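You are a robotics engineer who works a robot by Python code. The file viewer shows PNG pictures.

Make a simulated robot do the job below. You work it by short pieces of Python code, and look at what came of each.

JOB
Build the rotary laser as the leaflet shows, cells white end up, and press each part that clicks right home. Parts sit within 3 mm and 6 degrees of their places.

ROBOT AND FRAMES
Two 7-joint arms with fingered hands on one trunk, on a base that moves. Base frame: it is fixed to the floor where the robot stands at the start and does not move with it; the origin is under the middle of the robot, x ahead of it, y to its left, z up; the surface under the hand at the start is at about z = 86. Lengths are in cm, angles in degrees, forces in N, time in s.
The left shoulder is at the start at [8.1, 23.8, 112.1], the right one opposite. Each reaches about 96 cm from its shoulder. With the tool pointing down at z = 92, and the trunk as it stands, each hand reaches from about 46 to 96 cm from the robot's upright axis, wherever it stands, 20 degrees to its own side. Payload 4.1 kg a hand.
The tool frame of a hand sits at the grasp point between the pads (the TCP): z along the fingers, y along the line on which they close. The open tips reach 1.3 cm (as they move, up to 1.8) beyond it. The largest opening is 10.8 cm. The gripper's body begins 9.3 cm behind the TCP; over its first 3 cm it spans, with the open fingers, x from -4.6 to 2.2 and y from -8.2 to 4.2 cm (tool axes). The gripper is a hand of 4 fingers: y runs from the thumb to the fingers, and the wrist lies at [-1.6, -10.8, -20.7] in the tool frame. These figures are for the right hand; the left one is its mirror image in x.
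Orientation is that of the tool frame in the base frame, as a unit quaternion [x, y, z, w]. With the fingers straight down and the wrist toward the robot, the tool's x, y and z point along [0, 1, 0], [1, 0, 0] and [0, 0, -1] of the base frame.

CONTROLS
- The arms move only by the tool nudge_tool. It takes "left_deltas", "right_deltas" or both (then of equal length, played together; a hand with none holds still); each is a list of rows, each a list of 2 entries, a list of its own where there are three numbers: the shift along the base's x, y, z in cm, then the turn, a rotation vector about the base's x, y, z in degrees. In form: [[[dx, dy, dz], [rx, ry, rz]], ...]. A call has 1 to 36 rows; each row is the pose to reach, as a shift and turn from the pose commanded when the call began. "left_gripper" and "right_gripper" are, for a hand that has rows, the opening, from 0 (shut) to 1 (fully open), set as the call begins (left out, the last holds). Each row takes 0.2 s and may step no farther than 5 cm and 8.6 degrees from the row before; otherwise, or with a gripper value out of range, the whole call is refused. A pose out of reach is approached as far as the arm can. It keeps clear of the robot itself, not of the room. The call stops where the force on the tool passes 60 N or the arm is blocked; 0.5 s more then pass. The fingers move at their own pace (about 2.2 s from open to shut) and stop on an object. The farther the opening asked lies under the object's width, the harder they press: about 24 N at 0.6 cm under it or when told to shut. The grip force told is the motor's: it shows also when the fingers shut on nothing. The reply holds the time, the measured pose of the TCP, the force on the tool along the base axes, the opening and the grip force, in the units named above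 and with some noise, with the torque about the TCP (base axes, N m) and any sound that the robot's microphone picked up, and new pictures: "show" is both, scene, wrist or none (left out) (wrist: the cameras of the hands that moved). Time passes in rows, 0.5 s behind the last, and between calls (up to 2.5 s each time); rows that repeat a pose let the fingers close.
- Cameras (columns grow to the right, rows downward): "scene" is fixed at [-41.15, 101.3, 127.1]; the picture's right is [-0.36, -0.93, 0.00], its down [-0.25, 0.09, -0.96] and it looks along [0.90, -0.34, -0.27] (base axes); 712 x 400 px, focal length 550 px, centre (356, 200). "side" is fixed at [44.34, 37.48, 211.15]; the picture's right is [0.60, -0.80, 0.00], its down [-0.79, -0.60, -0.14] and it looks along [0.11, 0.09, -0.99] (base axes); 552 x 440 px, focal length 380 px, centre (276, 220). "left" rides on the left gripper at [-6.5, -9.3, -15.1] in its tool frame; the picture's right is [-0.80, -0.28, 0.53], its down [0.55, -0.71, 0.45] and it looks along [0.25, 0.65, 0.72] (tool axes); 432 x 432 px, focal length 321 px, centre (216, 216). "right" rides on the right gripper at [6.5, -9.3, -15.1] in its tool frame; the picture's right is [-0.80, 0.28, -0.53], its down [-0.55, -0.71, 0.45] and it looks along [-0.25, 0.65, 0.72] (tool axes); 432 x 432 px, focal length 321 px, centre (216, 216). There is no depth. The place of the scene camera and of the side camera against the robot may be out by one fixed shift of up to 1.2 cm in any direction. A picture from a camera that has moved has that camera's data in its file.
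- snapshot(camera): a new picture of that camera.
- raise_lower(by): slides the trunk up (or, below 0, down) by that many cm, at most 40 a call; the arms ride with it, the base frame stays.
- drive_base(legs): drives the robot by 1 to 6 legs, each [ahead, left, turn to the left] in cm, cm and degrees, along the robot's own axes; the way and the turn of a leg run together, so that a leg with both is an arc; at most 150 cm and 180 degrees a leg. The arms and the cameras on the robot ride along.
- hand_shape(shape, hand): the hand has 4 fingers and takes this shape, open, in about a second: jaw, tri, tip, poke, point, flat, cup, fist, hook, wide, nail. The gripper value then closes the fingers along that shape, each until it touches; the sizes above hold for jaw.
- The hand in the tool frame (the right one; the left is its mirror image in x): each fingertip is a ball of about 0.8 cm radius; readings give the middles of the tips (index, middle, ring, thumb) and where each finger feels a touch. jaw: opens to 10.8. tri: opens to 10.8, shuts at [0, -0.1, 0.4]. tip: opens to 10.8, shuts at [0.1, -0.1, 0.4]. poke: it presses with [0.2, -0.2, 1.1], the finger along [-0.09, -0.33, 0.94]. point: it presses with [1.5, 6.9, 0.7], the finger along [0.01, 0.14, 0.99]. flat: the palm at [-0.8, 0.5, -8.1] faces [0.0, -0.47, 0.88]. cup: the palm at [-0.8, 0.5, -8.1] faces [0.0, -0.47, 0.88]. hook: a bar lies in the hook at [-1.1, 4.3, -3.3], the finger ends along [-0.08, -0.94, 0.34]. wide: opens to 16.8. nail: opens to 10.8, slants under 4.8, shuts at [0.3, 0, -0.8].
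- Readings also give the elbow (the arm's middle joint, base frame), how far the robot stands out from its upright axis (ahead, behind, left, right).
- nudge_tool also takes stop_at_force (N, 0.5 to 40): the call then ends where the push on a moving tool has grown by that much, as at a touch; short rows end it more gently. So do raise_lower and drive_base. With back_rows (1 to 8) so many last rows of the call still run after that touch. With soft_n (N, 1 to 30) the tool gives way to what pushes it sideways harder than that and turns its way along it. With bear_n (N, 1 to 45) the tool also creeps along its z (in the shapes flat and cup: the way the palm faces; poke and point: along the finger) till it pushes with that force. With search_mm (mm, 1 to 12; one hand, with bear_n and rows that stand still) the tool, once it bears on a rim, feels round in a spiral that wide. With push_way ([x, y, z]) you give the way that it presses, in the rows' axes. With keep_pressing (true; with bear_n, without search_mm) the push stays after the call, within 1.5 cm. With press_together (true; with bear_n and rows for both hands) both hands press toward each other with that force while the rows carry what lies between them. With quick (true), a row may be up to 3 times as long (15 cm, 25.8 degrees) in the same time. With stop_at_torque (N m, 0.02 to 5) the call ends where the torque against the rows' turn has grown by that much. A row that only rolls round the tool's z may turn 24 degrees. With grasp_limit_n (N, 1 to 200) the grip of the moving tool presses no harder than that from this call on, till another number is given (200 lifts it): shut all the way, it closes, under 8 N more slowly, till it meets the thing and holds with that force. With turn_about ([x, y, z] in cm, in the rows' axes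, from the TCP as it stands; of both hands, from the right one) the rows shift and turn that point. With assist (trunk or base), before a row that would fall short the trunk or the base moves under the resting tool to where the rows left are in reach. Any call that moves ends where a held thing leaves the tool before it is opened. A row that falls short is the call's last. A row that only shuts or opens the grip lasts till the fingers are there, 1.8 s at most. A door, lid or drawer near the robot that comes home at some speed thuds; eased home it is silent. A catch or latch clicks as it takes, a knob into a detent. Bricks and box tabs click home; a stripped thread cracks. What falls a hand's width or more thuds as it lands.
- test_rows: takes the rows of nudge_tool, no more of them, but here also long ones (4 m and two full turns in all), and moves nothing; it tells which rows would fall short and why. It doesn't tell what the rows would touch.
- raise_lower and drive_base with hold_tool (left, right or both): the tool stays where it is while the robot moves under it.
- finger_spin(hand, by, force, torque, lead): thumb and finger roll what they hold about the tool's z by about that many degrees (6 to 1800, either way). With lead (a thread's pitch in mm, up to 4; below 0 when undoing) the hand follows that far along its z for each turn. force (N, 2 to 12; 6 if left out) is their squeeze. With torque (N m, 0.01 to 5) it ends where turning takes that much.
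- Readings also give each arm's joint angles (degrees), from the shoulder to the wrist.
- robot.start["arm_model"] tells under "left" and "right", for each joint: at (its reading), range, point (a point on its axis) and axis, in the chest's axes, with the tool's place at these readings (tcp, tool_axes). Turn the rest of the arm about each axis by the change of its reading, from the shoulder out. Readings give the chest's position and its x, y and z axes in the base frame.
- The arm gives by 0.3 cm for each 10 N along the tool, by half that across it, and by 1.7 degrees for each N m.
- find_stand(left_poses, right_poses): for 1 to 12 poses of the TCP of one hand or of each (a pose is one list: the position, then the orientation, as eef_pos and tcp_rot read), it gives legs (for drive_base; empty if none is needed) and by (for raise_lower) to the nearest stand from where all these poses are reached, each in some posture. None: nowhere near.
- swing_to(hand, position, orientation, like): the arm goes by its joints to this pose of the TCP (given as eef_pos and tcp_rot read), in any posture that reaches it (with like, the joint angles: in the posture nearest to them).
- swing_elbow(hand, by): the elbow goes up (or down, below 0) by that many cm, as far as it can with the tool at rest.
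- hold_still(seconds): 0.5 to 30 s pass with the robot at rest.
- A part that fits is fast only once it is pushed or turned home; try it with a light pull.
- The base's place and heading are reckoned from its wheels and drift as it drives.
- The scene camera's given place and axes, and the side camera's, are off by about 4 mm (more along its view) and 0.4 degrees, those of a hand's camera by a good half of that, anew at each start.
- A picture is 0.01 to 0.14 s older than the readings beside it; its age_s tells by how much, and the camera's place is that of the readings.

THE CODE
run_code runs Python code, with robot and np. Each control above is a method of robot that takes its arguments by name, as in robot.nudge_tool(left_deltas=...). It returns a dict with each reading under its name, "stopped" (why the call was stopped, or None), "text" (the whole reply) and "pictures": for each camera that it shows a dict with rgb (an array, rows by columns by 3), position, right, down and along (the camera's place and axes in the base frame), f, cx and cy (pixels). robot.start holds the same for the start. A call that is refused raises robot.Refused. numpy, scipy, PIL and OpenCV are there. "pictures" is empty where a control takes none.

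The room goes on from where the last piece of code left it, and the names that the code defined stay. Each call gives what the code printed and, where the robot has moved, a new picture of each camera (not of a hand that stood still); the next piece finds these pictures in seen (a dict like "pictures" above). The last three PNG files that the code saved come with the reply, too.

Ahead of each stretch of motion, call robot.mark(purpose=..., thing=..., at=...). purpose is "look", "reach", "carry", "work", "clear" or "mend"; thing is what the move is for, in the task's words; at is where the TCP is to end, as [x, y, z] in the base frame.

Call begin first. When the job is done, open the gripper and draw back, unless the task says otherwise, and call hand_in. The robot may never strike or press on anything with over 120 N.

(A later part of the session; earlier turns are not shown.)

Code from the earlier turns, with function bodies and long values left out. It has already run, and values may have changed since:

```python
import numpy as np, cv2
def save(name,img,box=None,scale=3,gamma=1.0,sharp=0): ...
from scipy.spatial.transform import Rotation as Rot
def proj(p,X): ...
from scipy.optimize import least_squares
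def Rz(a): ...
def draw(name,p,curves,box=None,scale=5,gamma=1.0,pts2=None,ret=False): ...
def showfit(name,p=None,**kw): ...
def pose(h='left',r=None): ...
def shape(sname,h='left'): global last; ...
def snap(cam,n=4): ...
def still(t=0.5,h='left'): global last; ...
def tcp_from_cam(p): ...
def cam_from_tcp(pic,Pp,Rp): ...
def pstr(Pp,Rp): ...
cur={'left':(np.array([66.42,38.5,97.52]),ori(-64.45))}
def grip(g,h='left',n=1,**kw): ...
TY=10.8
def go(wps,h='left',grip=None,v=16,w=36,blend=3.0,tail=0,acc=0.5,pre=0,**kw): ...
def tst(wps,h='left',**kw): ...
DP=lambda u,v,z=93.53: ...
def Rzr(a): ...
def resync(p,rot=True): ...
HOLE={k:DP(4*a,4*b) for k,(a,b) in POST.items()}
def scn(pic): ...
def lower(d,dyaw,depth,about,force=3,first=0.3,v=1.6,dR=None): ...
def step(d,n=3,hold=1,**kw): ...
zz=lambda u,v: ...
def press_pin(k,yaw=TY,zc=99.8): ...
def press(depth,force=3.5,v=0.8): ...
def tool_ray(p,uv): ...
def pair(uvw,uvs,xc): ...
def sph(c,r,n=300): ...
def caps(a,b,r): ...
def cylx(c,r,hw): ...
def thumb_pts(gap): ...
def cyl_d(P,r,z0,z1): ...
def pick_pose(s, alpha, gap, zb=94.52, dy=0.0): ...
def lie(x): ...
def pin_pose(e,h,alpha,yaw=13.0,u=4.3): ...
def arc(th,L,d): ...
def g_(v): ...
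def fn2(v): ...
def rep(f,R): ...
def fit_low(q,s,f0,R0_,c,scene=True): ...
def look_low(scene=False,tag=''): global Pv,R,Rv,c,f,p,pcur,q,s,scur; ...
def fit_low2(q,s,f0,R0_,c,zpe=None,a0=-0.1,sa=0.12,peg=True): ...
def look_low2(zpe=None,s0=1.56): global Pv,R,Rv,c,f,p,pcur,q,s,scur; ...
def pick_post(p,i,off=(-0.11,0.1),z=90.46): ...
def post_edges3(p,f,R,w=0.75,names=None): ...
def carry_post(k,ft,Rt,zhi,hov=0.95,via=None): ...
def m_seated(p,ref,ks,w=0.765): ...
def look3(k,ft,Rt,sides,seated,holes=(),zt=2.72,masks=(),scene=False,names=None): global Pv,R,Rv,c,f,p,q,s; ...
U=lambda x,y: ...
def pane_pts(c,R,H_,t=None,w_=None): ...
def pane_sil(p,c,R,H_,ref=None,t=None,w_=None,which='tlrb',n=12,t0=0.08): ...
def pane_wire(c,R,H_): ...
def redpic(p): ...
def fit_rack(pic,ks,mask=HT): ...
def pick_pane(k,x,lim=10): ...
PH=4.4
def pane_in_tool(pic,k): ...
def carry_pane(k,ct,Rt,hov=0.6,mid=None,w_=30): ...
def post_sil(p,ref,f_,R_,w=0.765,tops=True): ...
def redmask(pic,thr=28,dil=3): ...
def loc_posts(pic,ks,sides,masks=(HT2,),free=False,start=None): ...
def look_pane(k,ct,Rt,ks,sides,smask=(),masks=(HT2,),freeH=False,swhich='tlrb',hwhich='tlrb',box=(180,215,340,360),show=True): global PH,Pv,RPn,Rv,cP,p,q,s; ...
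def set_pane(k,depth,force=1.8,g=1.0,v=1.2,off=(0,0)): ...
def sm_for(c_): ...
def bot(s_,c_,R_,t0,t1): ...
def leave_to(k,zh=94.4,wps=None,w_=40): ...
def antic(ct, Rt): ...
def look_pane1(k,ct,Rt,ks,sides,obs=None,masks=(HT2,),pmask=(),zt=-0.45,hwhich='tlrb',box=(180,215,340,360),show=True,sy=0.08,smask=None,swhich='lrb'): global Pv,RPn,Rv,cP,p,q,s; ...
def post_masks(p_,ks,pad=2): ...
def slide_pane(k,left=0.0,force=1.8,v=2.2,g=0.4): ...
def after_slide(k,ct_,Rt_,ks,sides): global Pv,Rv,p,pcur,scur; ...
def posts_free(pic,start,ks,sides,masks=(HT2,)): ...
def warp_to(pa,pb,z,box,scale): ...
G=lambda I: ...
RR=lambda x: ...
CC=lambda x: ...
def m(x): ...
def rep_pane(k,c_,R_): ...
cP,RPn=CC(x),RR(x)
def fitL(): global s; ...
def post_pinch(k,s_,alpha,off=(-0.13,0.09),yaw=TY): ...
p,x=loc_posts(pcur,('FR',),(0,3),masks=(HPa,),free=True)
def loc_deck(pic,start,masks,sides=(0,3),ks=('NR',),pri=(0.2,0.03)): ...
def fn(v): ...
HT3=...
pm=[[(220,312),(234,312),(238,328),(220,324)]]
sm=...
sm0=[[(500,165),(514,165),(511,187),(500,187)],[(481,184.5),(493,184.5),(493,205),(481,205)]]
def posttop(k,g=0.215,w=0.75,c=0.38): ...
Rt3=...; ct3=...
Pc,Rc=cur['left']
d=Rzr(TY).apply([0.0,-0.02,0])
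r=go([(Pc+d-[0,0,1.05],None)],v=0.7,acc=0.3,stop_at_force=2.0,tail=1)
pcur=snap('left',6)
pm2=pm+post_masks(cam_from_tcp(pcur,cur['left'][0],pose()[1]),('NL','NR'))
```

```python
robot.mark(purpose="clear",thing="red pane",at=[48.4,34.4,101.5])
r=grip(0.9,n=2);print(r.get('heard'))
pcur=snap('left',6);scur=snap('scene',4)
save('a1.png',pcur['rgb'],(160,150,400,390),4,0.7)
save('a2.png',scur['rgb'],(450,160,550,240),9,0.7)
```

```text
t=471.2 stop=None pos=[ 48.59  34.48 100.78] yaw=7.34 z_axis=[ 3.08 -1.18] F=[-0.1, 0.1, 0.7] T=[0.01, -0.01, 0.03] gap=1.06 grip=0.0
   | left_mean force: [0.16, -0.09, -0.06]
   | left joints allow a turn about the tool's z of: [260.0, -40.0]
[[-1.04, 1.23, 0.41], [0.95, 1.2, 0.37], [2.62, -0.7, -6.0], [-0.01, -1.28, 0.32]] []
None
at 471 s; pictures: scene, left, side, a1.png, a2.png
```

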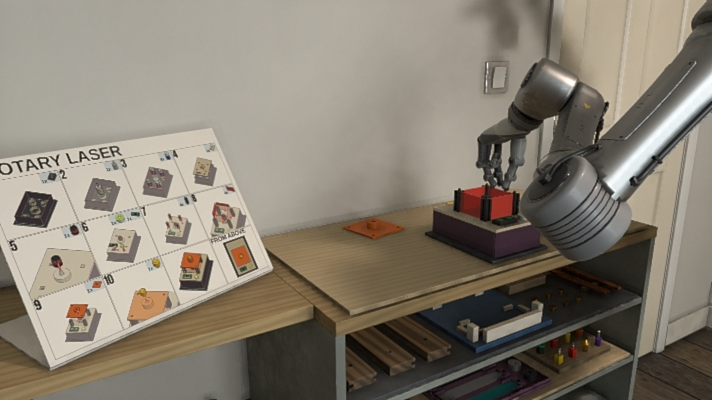

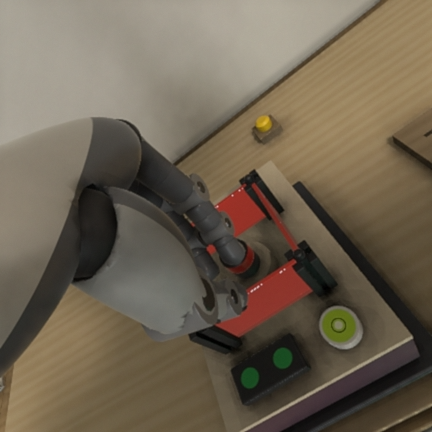

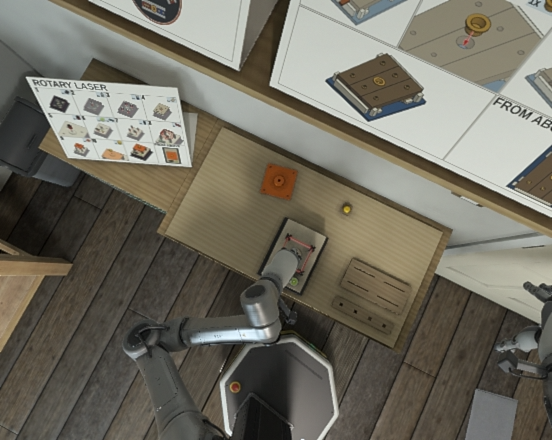

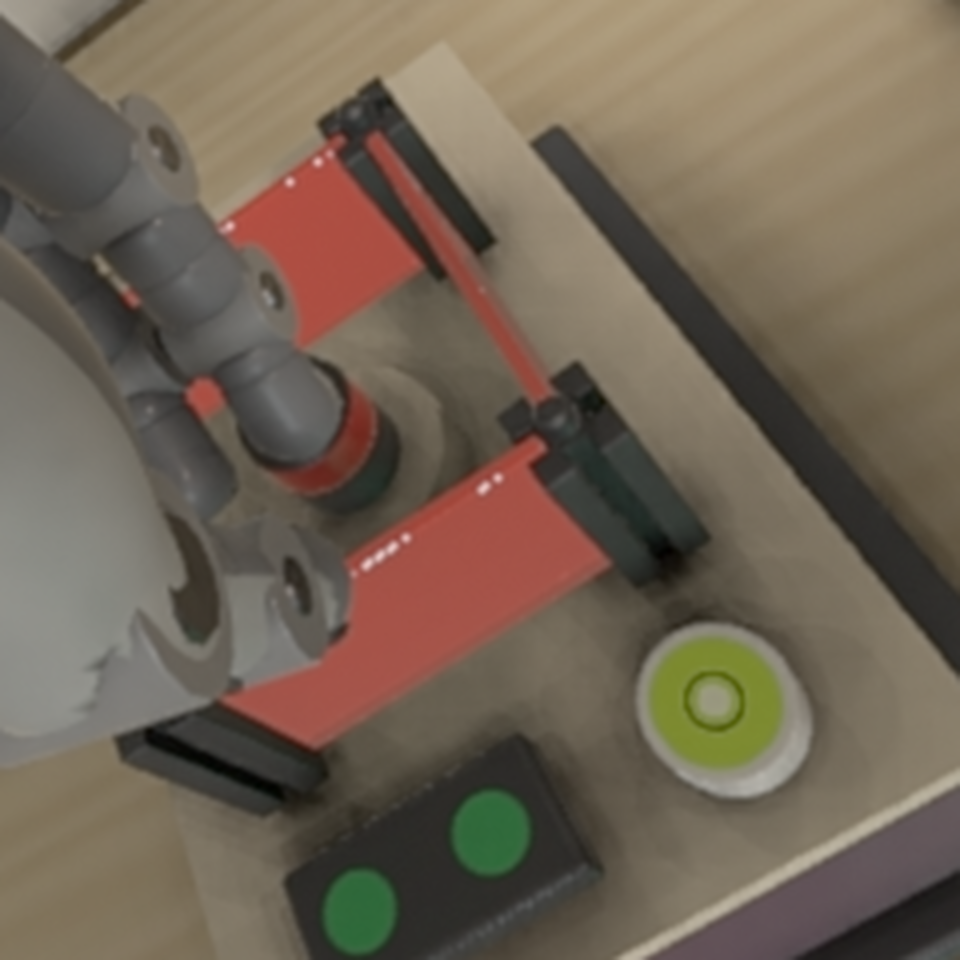

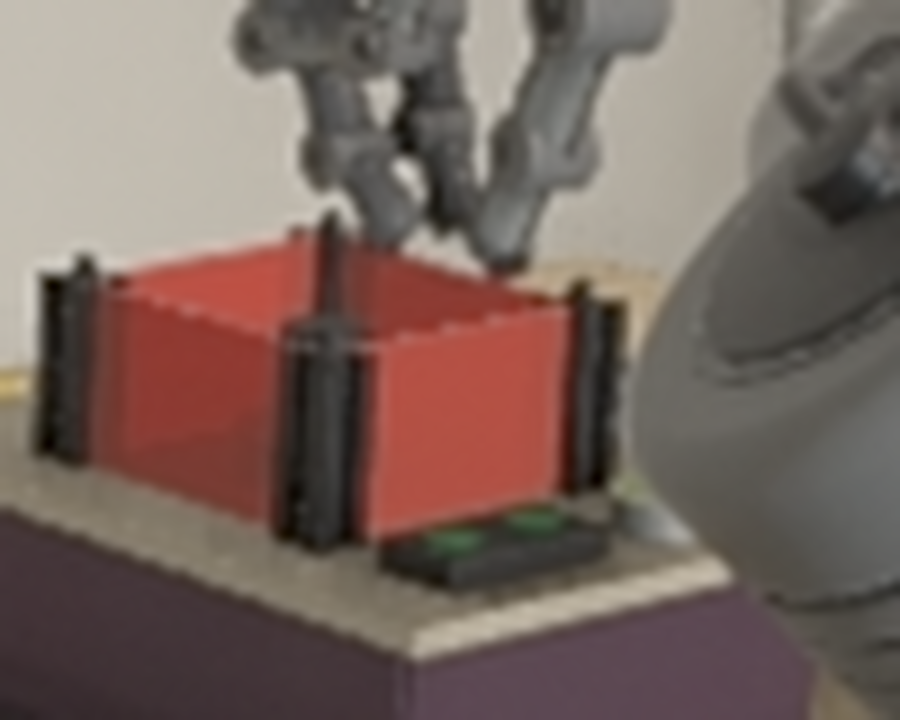

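```python
resync(p,rot=False)
Pg,Rg_=post_pinch('NR',3.4,-20,off=(0.02,0.04),yaw=TY-45)
print(Pg,pstr(Pg,Rg_))
Pc,Rc=cur['left']
wp=[(Pg+[0,0,4.0],Rg_)]
tst(wp+[(Pg,None)])
robot.mark(purpose="mend",thing="near right post",at=[float(t) for t in Pg])
r=go([((Pc[0]+0.1,Pc[1]-1,101.5),None),((Pg[0],Pg[1],101.5),Rg_)],v=12,w=36,blend=1);print(r.get('heard'))
shape('tip')
r=go([((Pg[0],Pg[1],100.2),None)],grip=3.0,v=1.2,acc=0.4,tail=2);print(r.get('heard'),r['left_fingertips'])
pcur=snap('left',6);scur=snap('scene',4)
save('a1.png',pcur['rgb'],None,2.4,0.7)
```

```text
[49.13 30.27 97.27] [49.13 30.27 97.27] yaw=-34.20 zax=[11.02 16.21]
10 every row is in reach
t=473.5 stop=None pos=[ 49.33  30.22 101.33] yaw=-34.11 z_axis=[10.82 16.46] F=[0.0, 1.3, 0.7] T=[0.03, 0.01, 0.03] gap=1.06 grip=0.1
   | left joints allow a turn about the tool's z of: [270.0, -130.0]
None
t=474.4 stop=None pos=[ 49.31  30.24 101.34] yaw=-33.85 z_axis=[10.68 16.44] F=[0.5, -0.3, 1.0] T=[0.0, 0.02, 0.0] gap=10.47 grip=0.0
[[-0.15, 6.09, 0.28], [0.93, -0.49, -4.79], [2.62, -0.7, -6.0], [0.7, -5.95, 0.21]]
t=478.2 stop=None pos=[ 49.42  30.38 100.13] yaw=-33.85 z_axis=[10.68 16.44] F=[0.6, -0.7, 0.5] T=[-0.02, 0.01, -0.01] gap=2.91 grip=0.1
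   | left_mean force: [0.28, 0.26, -0.09]
   | left joints allow a turn about the tool's z of: [270.0, -130.0]
None [[-0.02, 2.18, 0.5], [0.9, -0.34, -5.03], [2.72, -0.72, -5.95], [0.15, -2.3, 0.28]]
at 478 s; pictures: scene, left, side, a1.png
```

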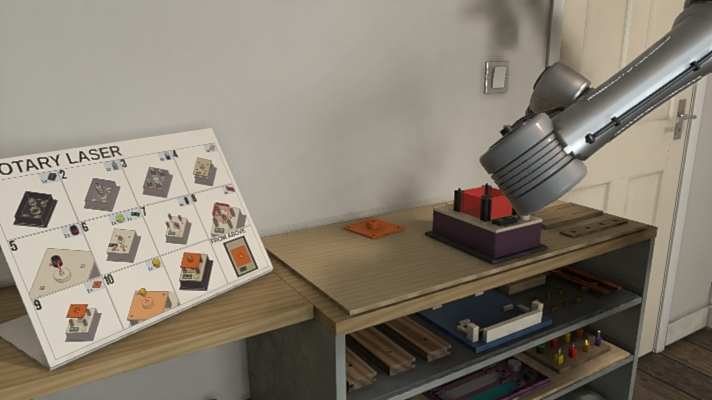

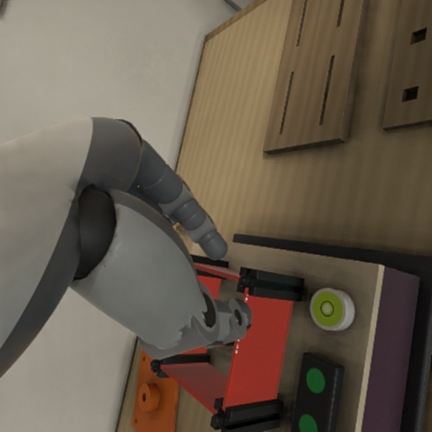

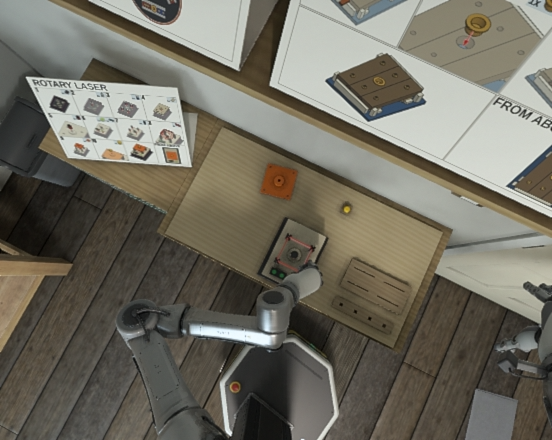

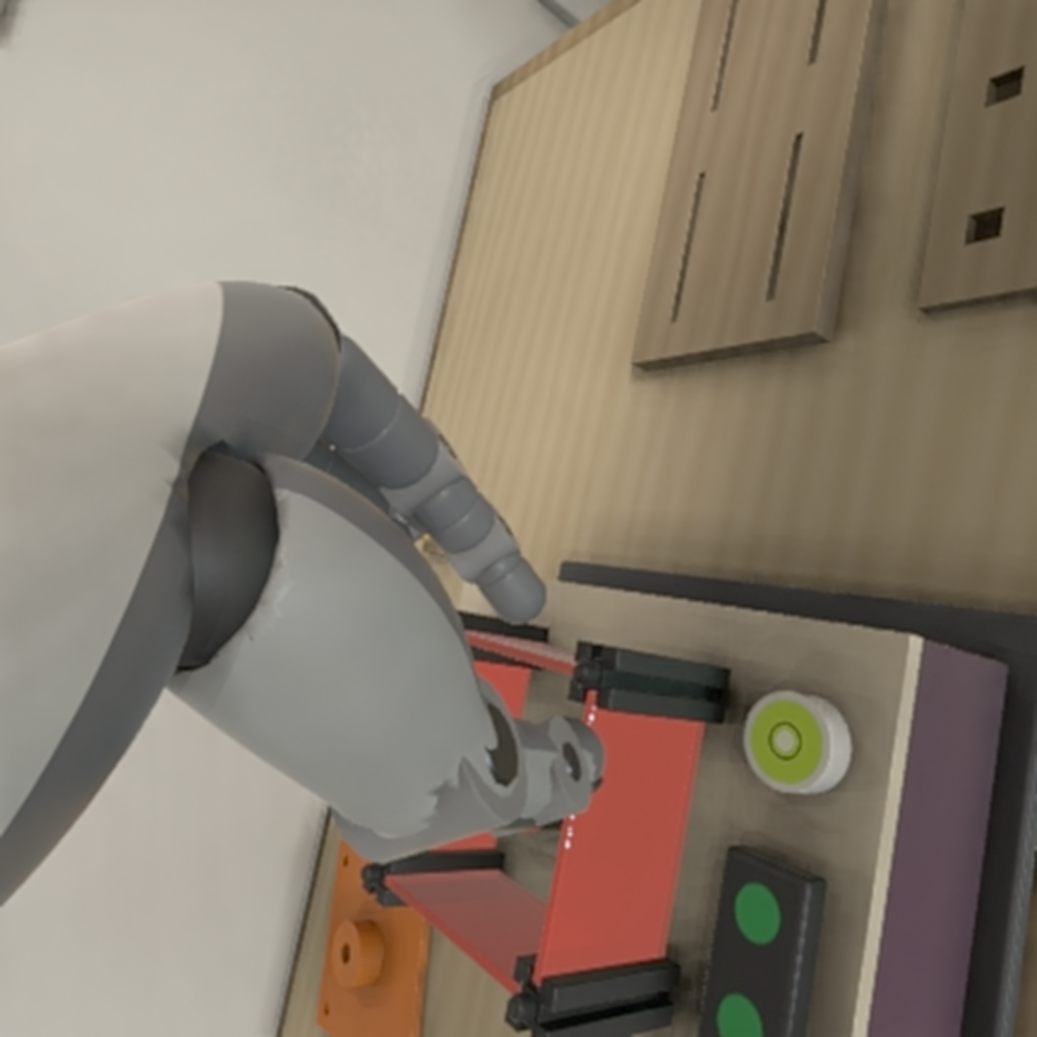

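```python
HPc=[(0,140),(95,115),(135,118),(150,140),(190,180),(215,225),(230,245),(228,260),(200,258),(200,280),(218,296),(243,296),(255,310),(250,340),(210,350),(160,362),(140,352),(75,295),(0,375)]
p,x=loc_posts(pcur,('NR','NL','FL'),(2,3),masks=(HPc,))
showfit('c.png',box=(140,210,432,432),scale=3.6,gamma=0.6)
# clearance of the finger balls to the panes at the planned pinch
for nm,t_ in (('index open',(-0.02,2.18,0.5)),('thumb open',(0.15,-2.3,0.28)),('index shut',(-0.05,1.6,0.45)),('thumb shut',(0.05,-1.7,0.28))):
    w_=Rzr(TY).inv().apply(Pg+Rg_.apply(t_)-HOLE['NR']);print(nm,np.round(w_,2))
```

```text
Kx=0.039(0.062) Ky=0.043(0.046) Kz=-0.124(0.050) Ka=0.135(0.115) Kb=-0.050(0.206) Kc=-0.076(0.075)
n 75 med|r| 0.09
vision TCP [ 49.19  30.32 100.1 ] yaw=-33.93 zax=[10.75 16.55] | cur [ 49.13  30.27 100.2 ] yaw=-33.85 zax=[10.68 16.44]
c.png box (140, 210, 432, 432) scale 3.6
index open [ 1.52 -1.51  3.26]
thumb open [-1.59  1.72  3.53]
index shut [ 1.08 -1.13  3.3 ]
thumb shut [-1.23  1.23  3.49]
at 478 s; pictures: c.png
```

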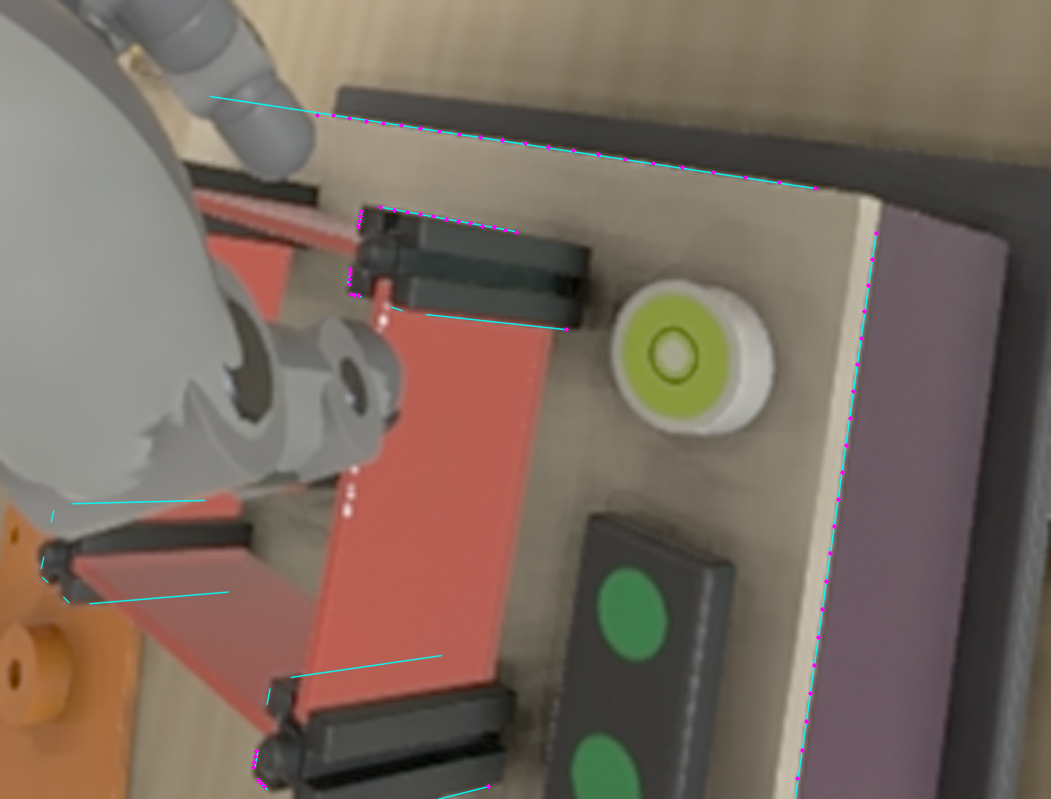

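```python
resync(p,rot=False)
Pg,Rg_=post_pinch('NR',3.4,-20,off=(0.06,0.02),yaw=TY-45)
r=go([((Pg[0],Pg[1],99.6),None),(Pg,None)],v=2.2,blend=0.3,acc=0.4,tail=1,stop_at_force=2.2)
print(r.get('heard'),r.get('left_touch'),r['stopped'])
pcur=snap('left',6)
save('a1.png',pcur['rgb'],(150,190,350,390),5,0.6)
p,x=loc_posts(pcur,('NR','NL','FL'),(2,3),masks=(HPc,))
showfit('c.png',box=(140,200,432,432),scale=3.6,gamma=0.6)
Pv,Rv=tcp_from_cam(p);print('post axis in tool',Rv.inv().apply(HOLE['NR']+[0,0,3.4]-Pv))
```

```text
t=480.4 stop=None pos=[49.41 30.03 97.4 ] yaw=-33.85 z_axis=[10.68 16.44] F=[0.5, -0.9, -0.1] T=[0.01, -0.01, 0.0] gap=2.91 grip=0.0
   | left joints allow a turn about the tool's z of: [270.0, -130.0]
None None None
Kx=0.005(0.036) Ky=0.000(0.045) Kz=-0.002(0.056) Ka=0.054(0.117) Kb=-0.064(0.169) Kc=-0.043(0.088)
n 62 med|r| 0.08
vision TCP [49.15 30.23 97.27] yaw=-33.89 zax=[10.76 16.48] | cur [49.13 30.22 97.26] yaw=-33.85 zax=[10.68 16.44]
c.png box (140, 200, 432, 432) scale 3.6
post axis in tool [0.04 0.01 0.38]
at 480 s; pictures: scene, left, side, a1.png, c.png
```

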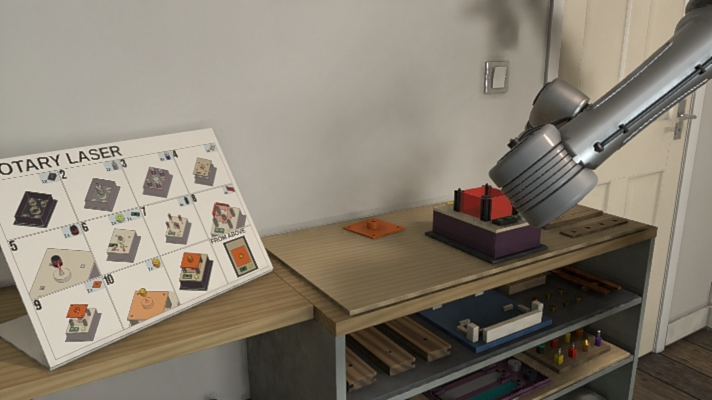

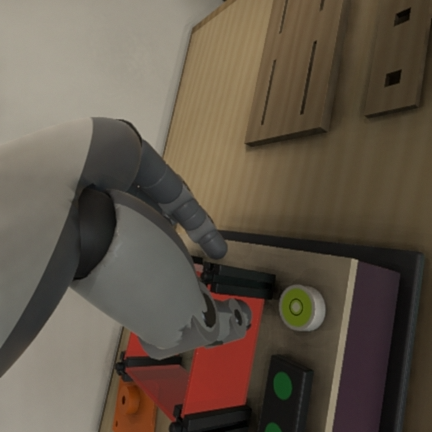

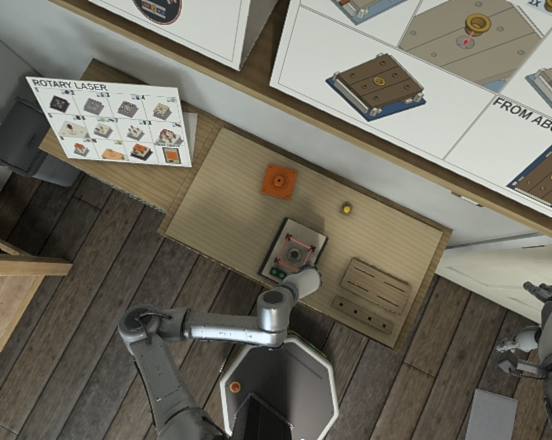

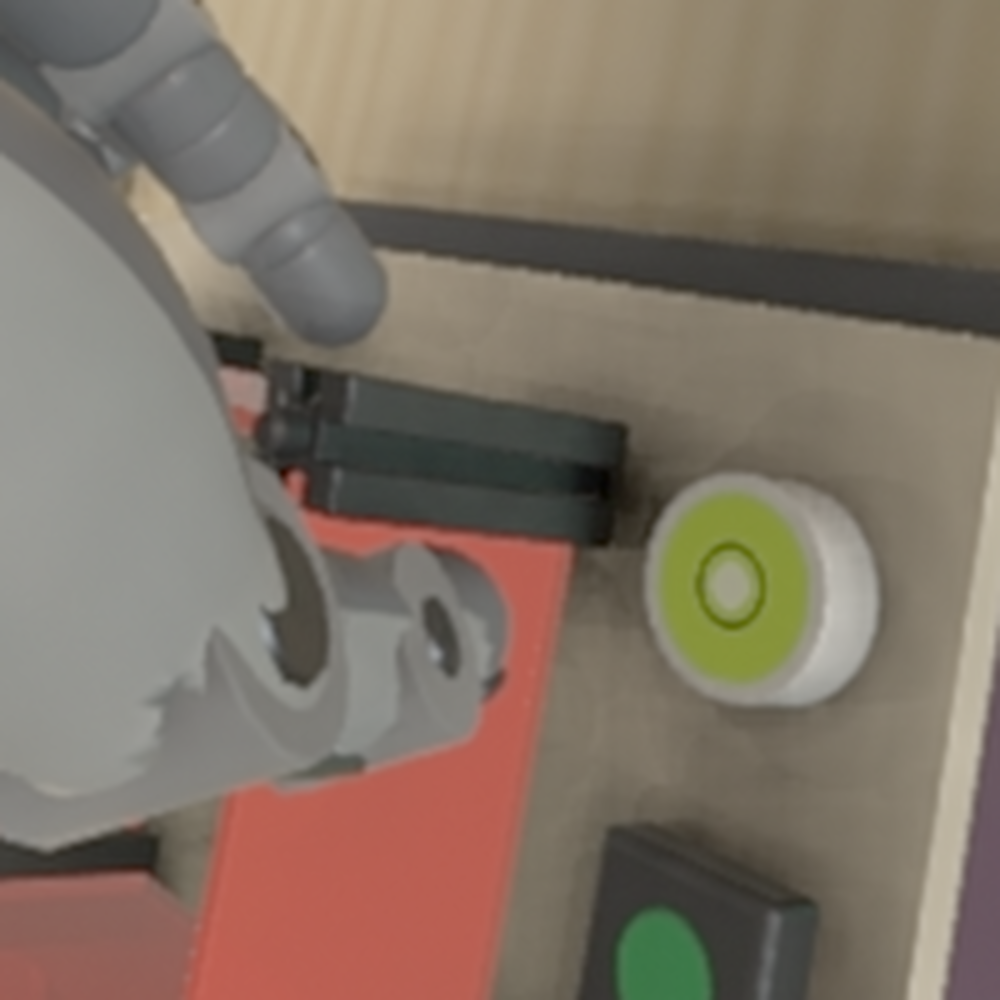

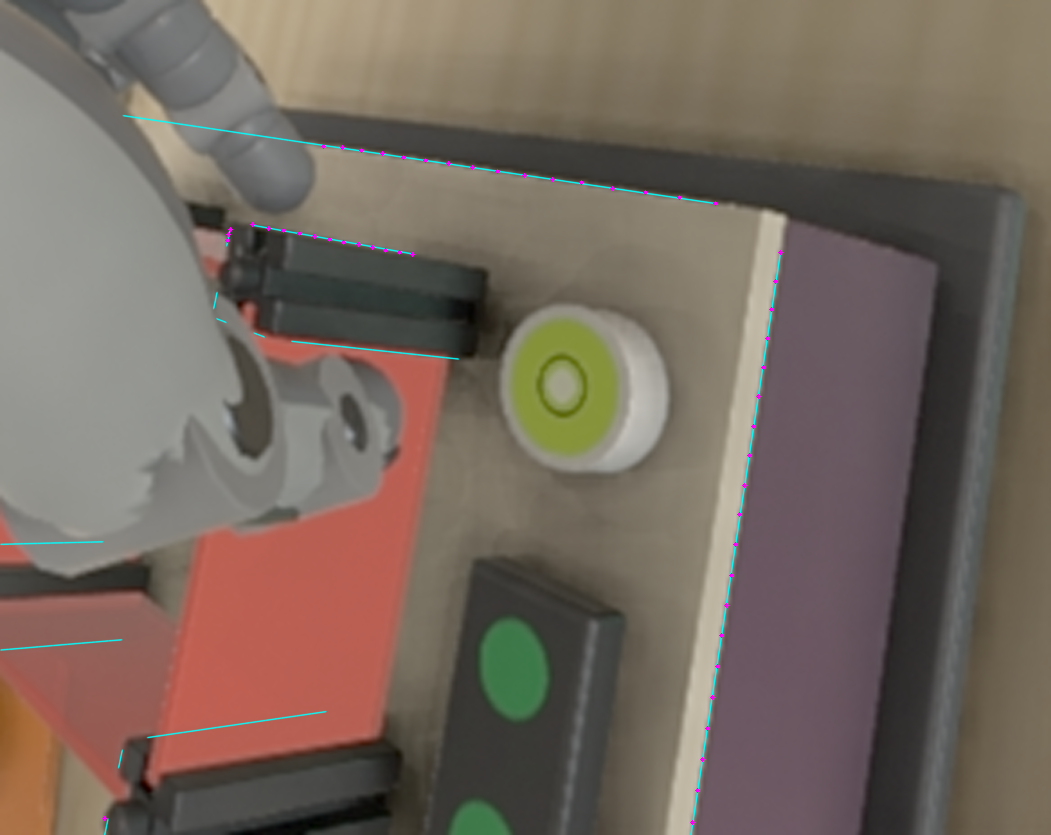

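```python
r=grip(0.0,n=4,grasp_limit_n=3.5);print(r.get('heard'))
pcur0=snap('left',6)
save('a1.png',pcur0['rgb'],(170,220,310,360),7,0.6)
```

```text
t=482.1 stop=None pos=[49.42 30.07 97.39] yaw=-33.85 z_axis=[10.68 16.44] F=[1.4, -0.1, -0.3] T=[0.0, -0.01, 0.02] gap=2.1 grip=3.2
   | left_mean force: [0.44, -0.48, 0.04]
   | left_touch: [[0.06, 1.14, 0.44], -, -, [-0.08, -1.27, 0.24]]
   | left joints allow a turn about the tool's z of: [270.0, -130.0]
[[-0.08, 1.58, 0.39], [0.93, -0.4, -5.67], [2.72, -0.54, -6.62], [0.15, -1.93, 0.31]] [('left_touch', [[0.06, 1.14, 0.44], None, None, [-0.08, -1.27, 0.24]])]
None
at 482 s; pictures: scene, left, side, a1.png
```

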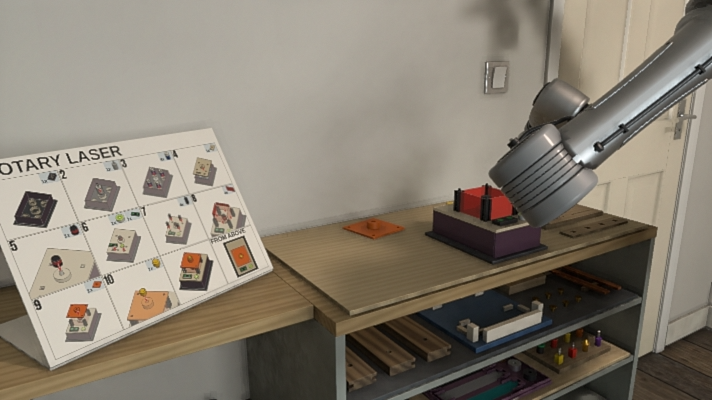

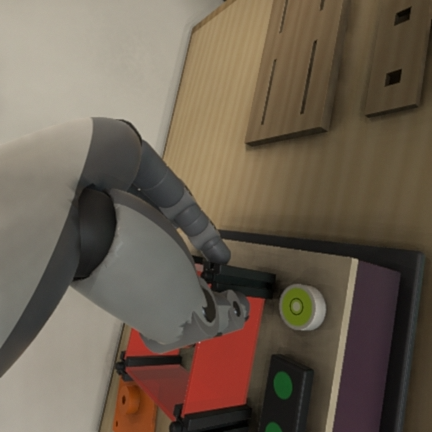

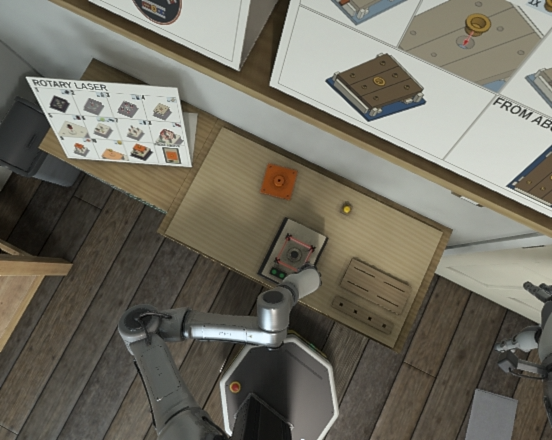

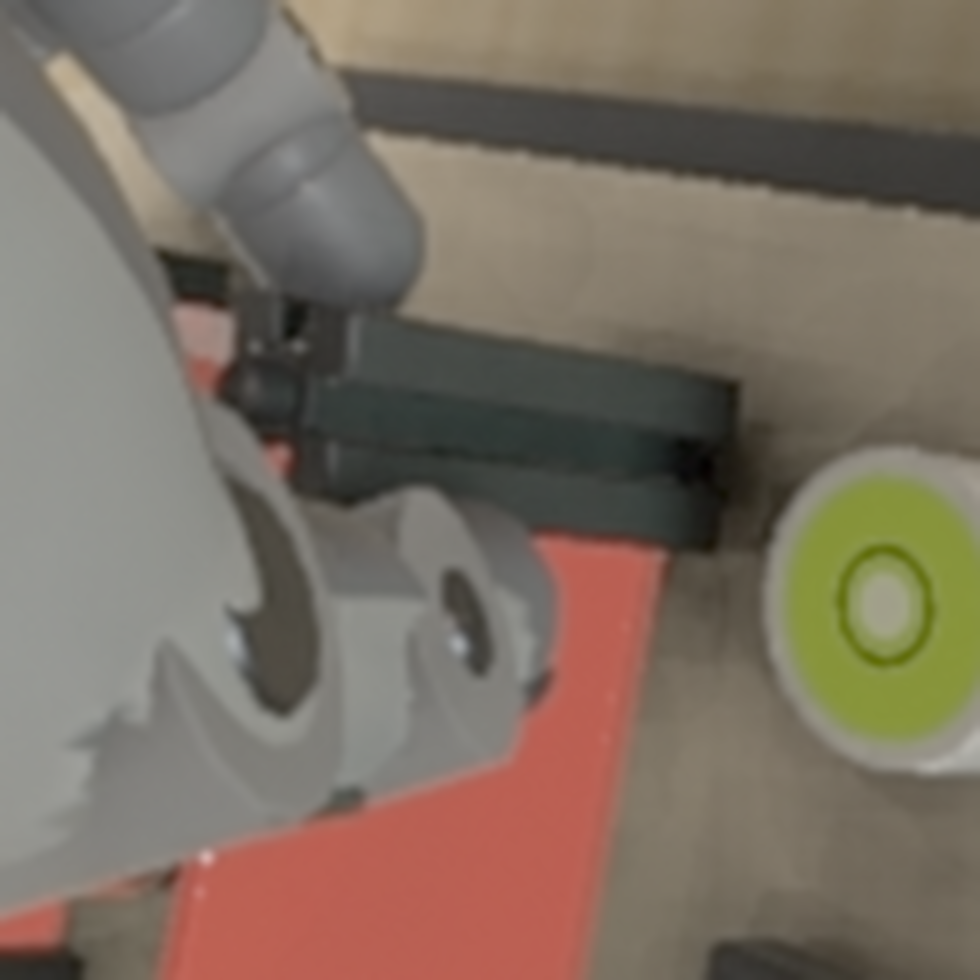

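```python
robot.mark(purpose="mend",thing="near right post",at=[float(t) for t in Pg+[0,0,0.35]])
r=step([0.015,-0.015,0.35],n=5,hold=3,stop_at_force=2.2)
pcur=snap('left',6)
a=np.hstack([pcur0['rgb'][240:320,190:290],pcur['rgb'][240:320,190:290]])
save('a1.png',a,None,6,0.6)
def hand_shift(pa,pb,Pv0,Rv0,W):
    g0=cv2.cvtColor(np.uint8(np.clip(pa['rgb'],0,255)),cv2.COLOR_RGB2GRAY);g1=cv2.cvtColor(np.uint8(np.clip(pb['rgb'],0,255)),cv2.COLOR_RGB2GRAY)
    uv0=proj(cam_from_tcp(pa,Pv0,Rv0),W).astype(np.float32)
    uv1,st_,er=cv2.calcOpticalFlowPyrLK(g0,g1,uv0[:,None],None,winSize=(21,21),maxLevel=2)
    def fn(v):
        q_=cam_from_tcp(pb,Pv0+v[:3],Rot.from_rotvec(np.radians(v[3:]))*Rv0);return np.r_[((proj(q_,W)-uv1[:,0])/0.2).ravel(),v[3:]/0.1]
    so=least_squares(fn,np.zeros(6),loss='soft_l1');print('hand shift',np.round(so.x,3),'res',np.round(so.fun[:-3]*0.2,2));return so.x
WN=np.array([DP(-7.3,-3.4,94.7),DP(-9.5,-6.5,93.5),DP(-7.3,1.0,94.3),HOLE['NL']+[0,0,4.8],HOLE['FL']+[0,0,4.8],DP(-10.5,-7.5,87.6),HOLE['NL']+[-0.7,-0.7,0.2]])
hand_shift(pcur0,pcur,Pv,Rv,WN)
```

```text
t=483.9 stop=None pos=[49.24 30.2  97.6 ] yaw=-33.85 z_axis=[10.68 16.44] F=[0.6, -0.8, -0.2] T=[-0.02, 0.0, 0.0] gap=2.1 grip=3.4
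   | left_mean force: [0.1, 0.1, -0.04]
   | left_touch: [[-0.04, 1.04, 0.54], -, -, [0.07, -1.19, 0.34]]
   | left joints allow a turn about the tool's z of: [270.0, -130.0]
   | heard: pop
   heard pop
hand shift [0.04 0.02 0.31 0.   0.08 0.01] res [ 0.02 -0.01  0.2  -0.11 -0.07  0.43 -0.29 -0.1   0.74  0.93 -0.06  0.03 -0.03 -0.28]
at 484 s; pictures: scene, left, side, a1.png
```

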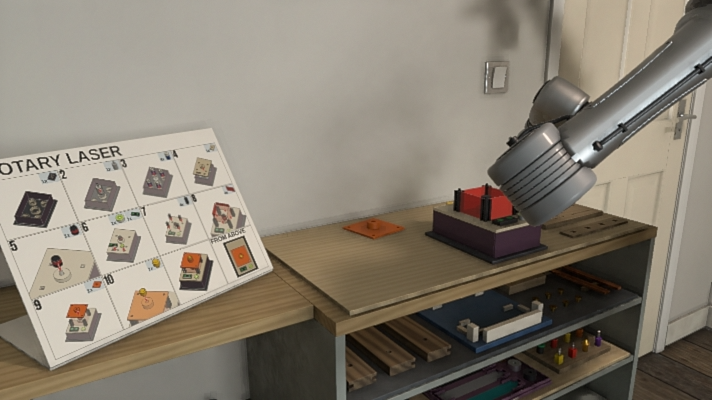

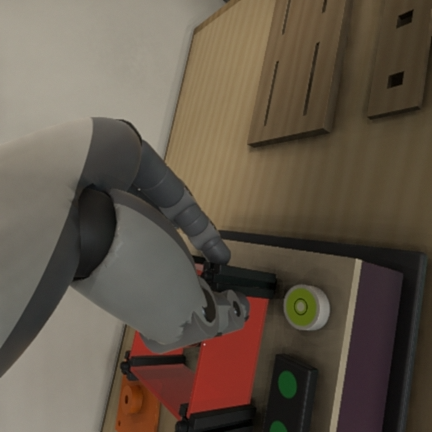

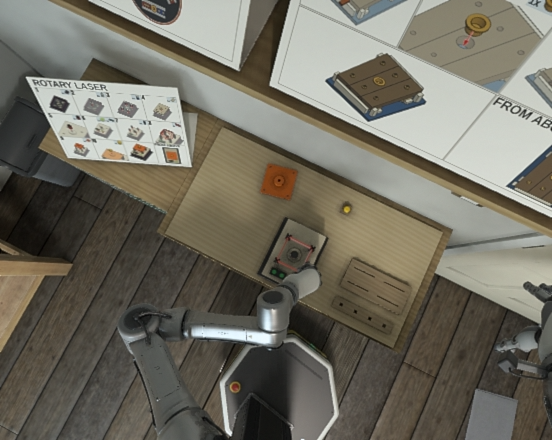

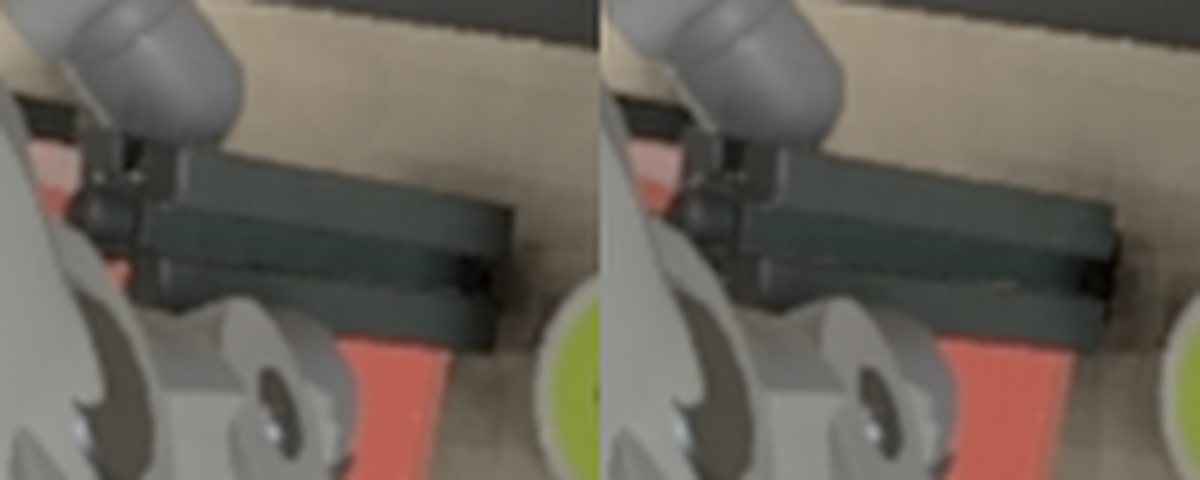

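```python
robot.mark(purpose="mend",thing="near right post",at=[float(t) for t in Pg-[0,0,0.1]])
r=lower((-0.015,-0.015),0,0.50,cur['left'][0],force=4,first=0.15,v=0.7)
print(r.get('heard'),r['stopped'])
r=still(0.7);print(r.get('heard'))
pcur=snap('left',6);hand_shift(pcur0,pcur,Pv,Rv,WN)
a=np.hstack([pcur0['rgb'][240:320,190:290],pcur['rgb'][240:320,190:290]])
save('a1.png',a,None,6,0.6)
```

```text
t=485.3 stop=None pos=[49.26 30.18 97.26] yaw=-33.87 z_axis=[10.74 16.34] F=[-0.3, -1.0, 2.1] T=[0.02, 0.02, 0.01] gap=2.11 grip=3.2
   | left_touch: [[0.1, 1.0, 0.53], -, -, [-0.01, -1.2, 0.29]]
   | left joints allow a turn about the tool's z of: [270.0, -130.0]
went down 0.34 None
None None
t=486.0 stop=None pos=[49.28 30.18 97.25] yaw=-33.87 z_axis=[10.74 16.34] F=[0.3, 0.2, 2.7] T=[0.01, 0.0, 0.03] gap=2.1 grip=3.5
   | left_mean force: [-0.22, 0.08, 2.5]
   | left_touch: [[0.08, 1.2, 0.52], -, -, [0.0, -1.17, 0.25]]
None
hand shift [ 0.01 -0.03 -0.06  0.07 -0.07 -0.01] res [-0.05  0.09  0.04 -0.14  0.04  0.34  0.08 -0.26 -0.32  0.05 -0.04  0.07  0.06 -0.09]
at 486 s; pictures: scene, left, side, a1.png
```

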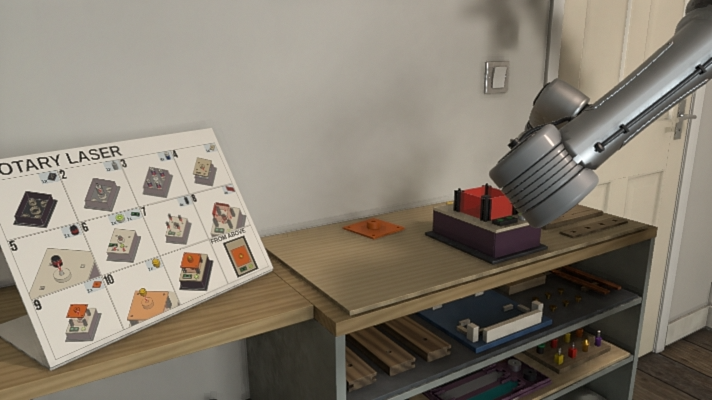

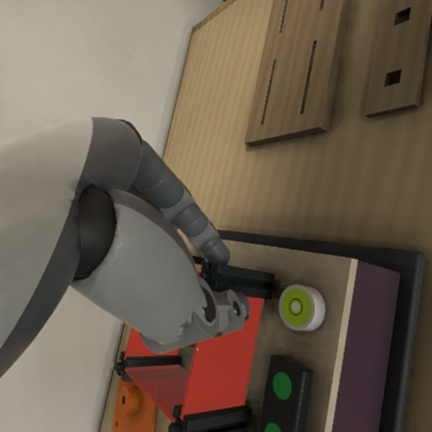

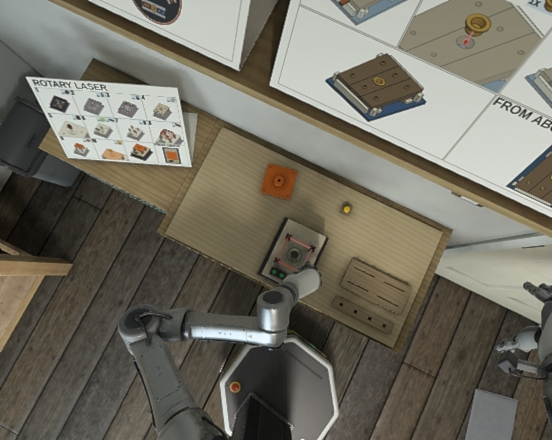

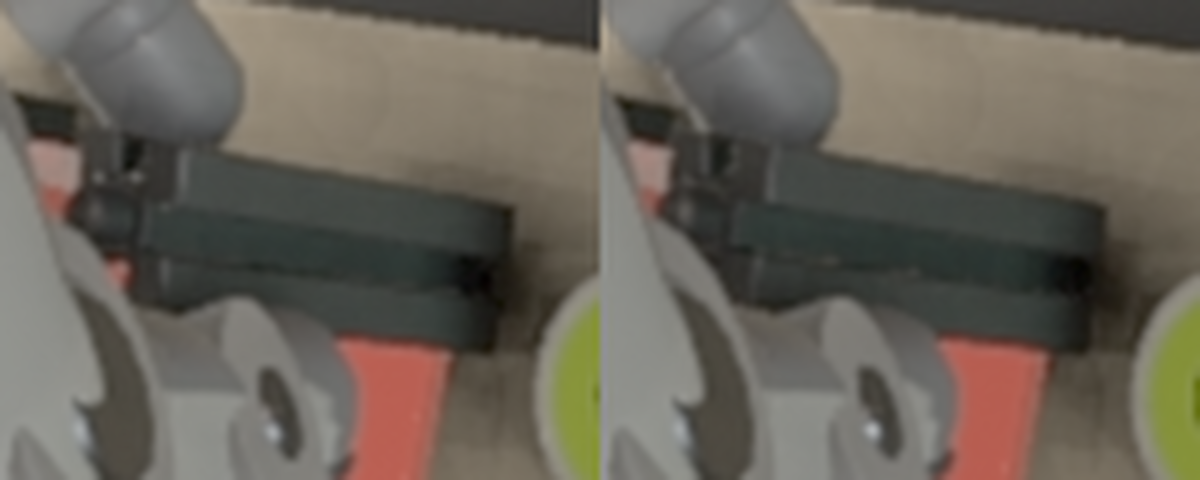

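```python
r=step([0,0,-0.14],n=3,hold=3)
pcur=snap('left',6);hand_shift(pcur0,pcur,Pv,Rv,WN)
a=np.hstack([pcur0['rgb'][240:320,190:290],pcur['rgb'][240:320,190:290]])
save('a1.png',a,None,6,0.6)
```

```text
t=487.3 stop=None pos=[49.2  30.16 97.06] yaw=-33.87 z_axis=[10.74 16.34] F=[0.6, -0.4, 3.7] T=[0.03, -0.02, 0.0] gap=2.11 grip=3.7
   | left_mean force: [0.44, -0.06, 2.83]
   | left_touch: [[0.07, 1.09, 0.5], -, -, [0.03, -1.15, 0.26]]
   | left joints allow a turn about the tool's z of: [270.0, -130.0]
   | heard: snap
   heard snap
hand shift [ 0.   -0.02 -0.15  0.06 -0.1  -0.04] res [-0.05  0.06  0.   -0.05  0.13  0.37  0.18 -0.17 -0.59 -0.1  -0.06 -0.   -0.01  0.01]
at 487 s; pictures: scene, side, a1.png
```

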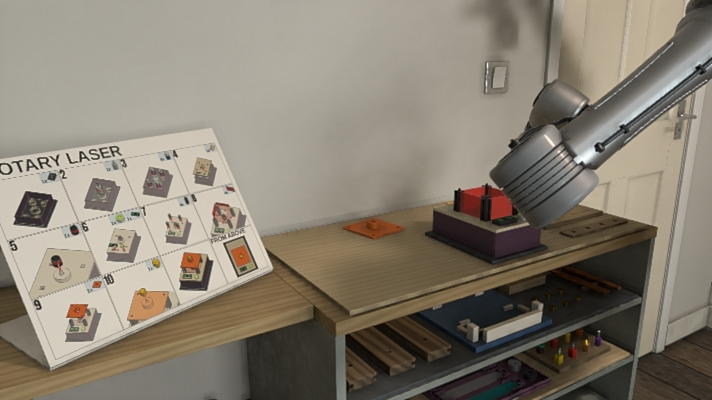

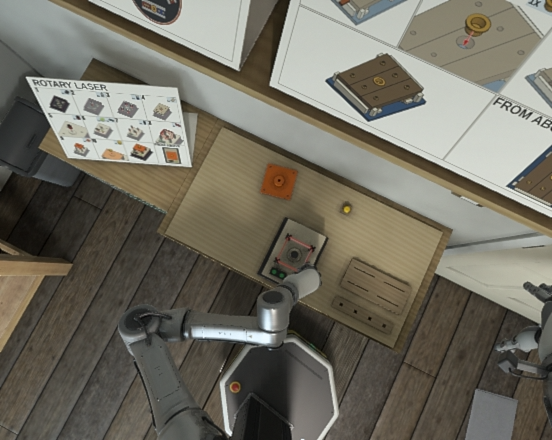

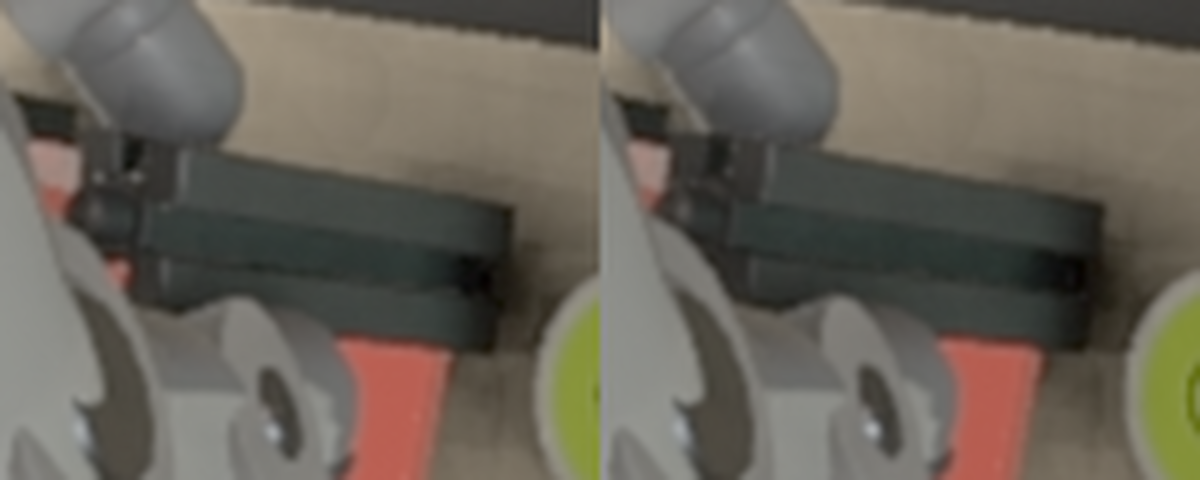

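```python
robot.mark(purpose="clear",thing="near right post",at=[49.13,30.22,100.6])
r=step([0.015,-0.005,-0.06],n=3,hold=2,grip=3.0)
print(r.get('left_touch'),r['left_fingertips'])
PgL,RgL=post_pinch('NL',3.4,20,off=(-0.0,0.02),yaw=TY+45)
print(pstr(PgL,RgL))
for nm,t_ in (('index open',(-0.02,2.18,0.5)),('thumb open',(0.15,-2.3,0.28)),('index shut',(-0.08,1.58,0.39)),('thumb shut',(0.15,-1.93,0.31)),('curl',(3.7,0,-2.4)),('curl',(0.1,0,-2.4))):
    print(nm,np.round(Rzr(TY).inv().apply(PgL+RgL.apply(t_)-HOLE['NL']),2))
PgL2,RgL2=post_pinch('NL',3.4,-20,off=(0.06,0.02),yaw=TY-135)
print(pstr(PgL2,RgL2))
Pc,Rc=cur['left']
tst([(Pc+[0,0,4],None),(PgL+[0,0,4],RgL),(PgL,None)])
tst([(Pc+[0,0,4],None),(PgL2+[0,0,4],RgL2),(PgL2,None)])
```

```text
t=489.4 stop=None pos=[49.31 30.19 96.88] yaw=-33.87 z_axis=[10.74 16.34] F=[0.3, -0.4, 0.4] T=[0.0, -0.01, 0.0] gap=3.0 grip=0.2
   | left_mean force: [-0.13, -0.27, 0.25]
   | left joints allow a turn about the tool's z of: [270.0, -130.0]
   heard None
None [[0.01, 2.26, 0.56], [0.97, -0.43, -5.16], [2.73, -0.67, -6.02], [0.1, -2.33, 0.26]]
[47.63 38.28 97.28] yaw=55.80 zax=[ 16.21 -11.02]
index open [1.57 1.48 3.28]
thumb open [-1.76 -1.52  3.43]
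index shut [1.16 1.05 3.41]
thumb shut [-1.49 -1.26  3.41]
curl [-3.14  3.11  4.74]
curl [-0.75  0.72  5.97]
[47.61 38.34 97.26] yaw=-124.20 zax=[ 16.21 -11.02]
17 every row is in reach
16 every row is in reach
at 489 s; pictures: scene, left, side
```

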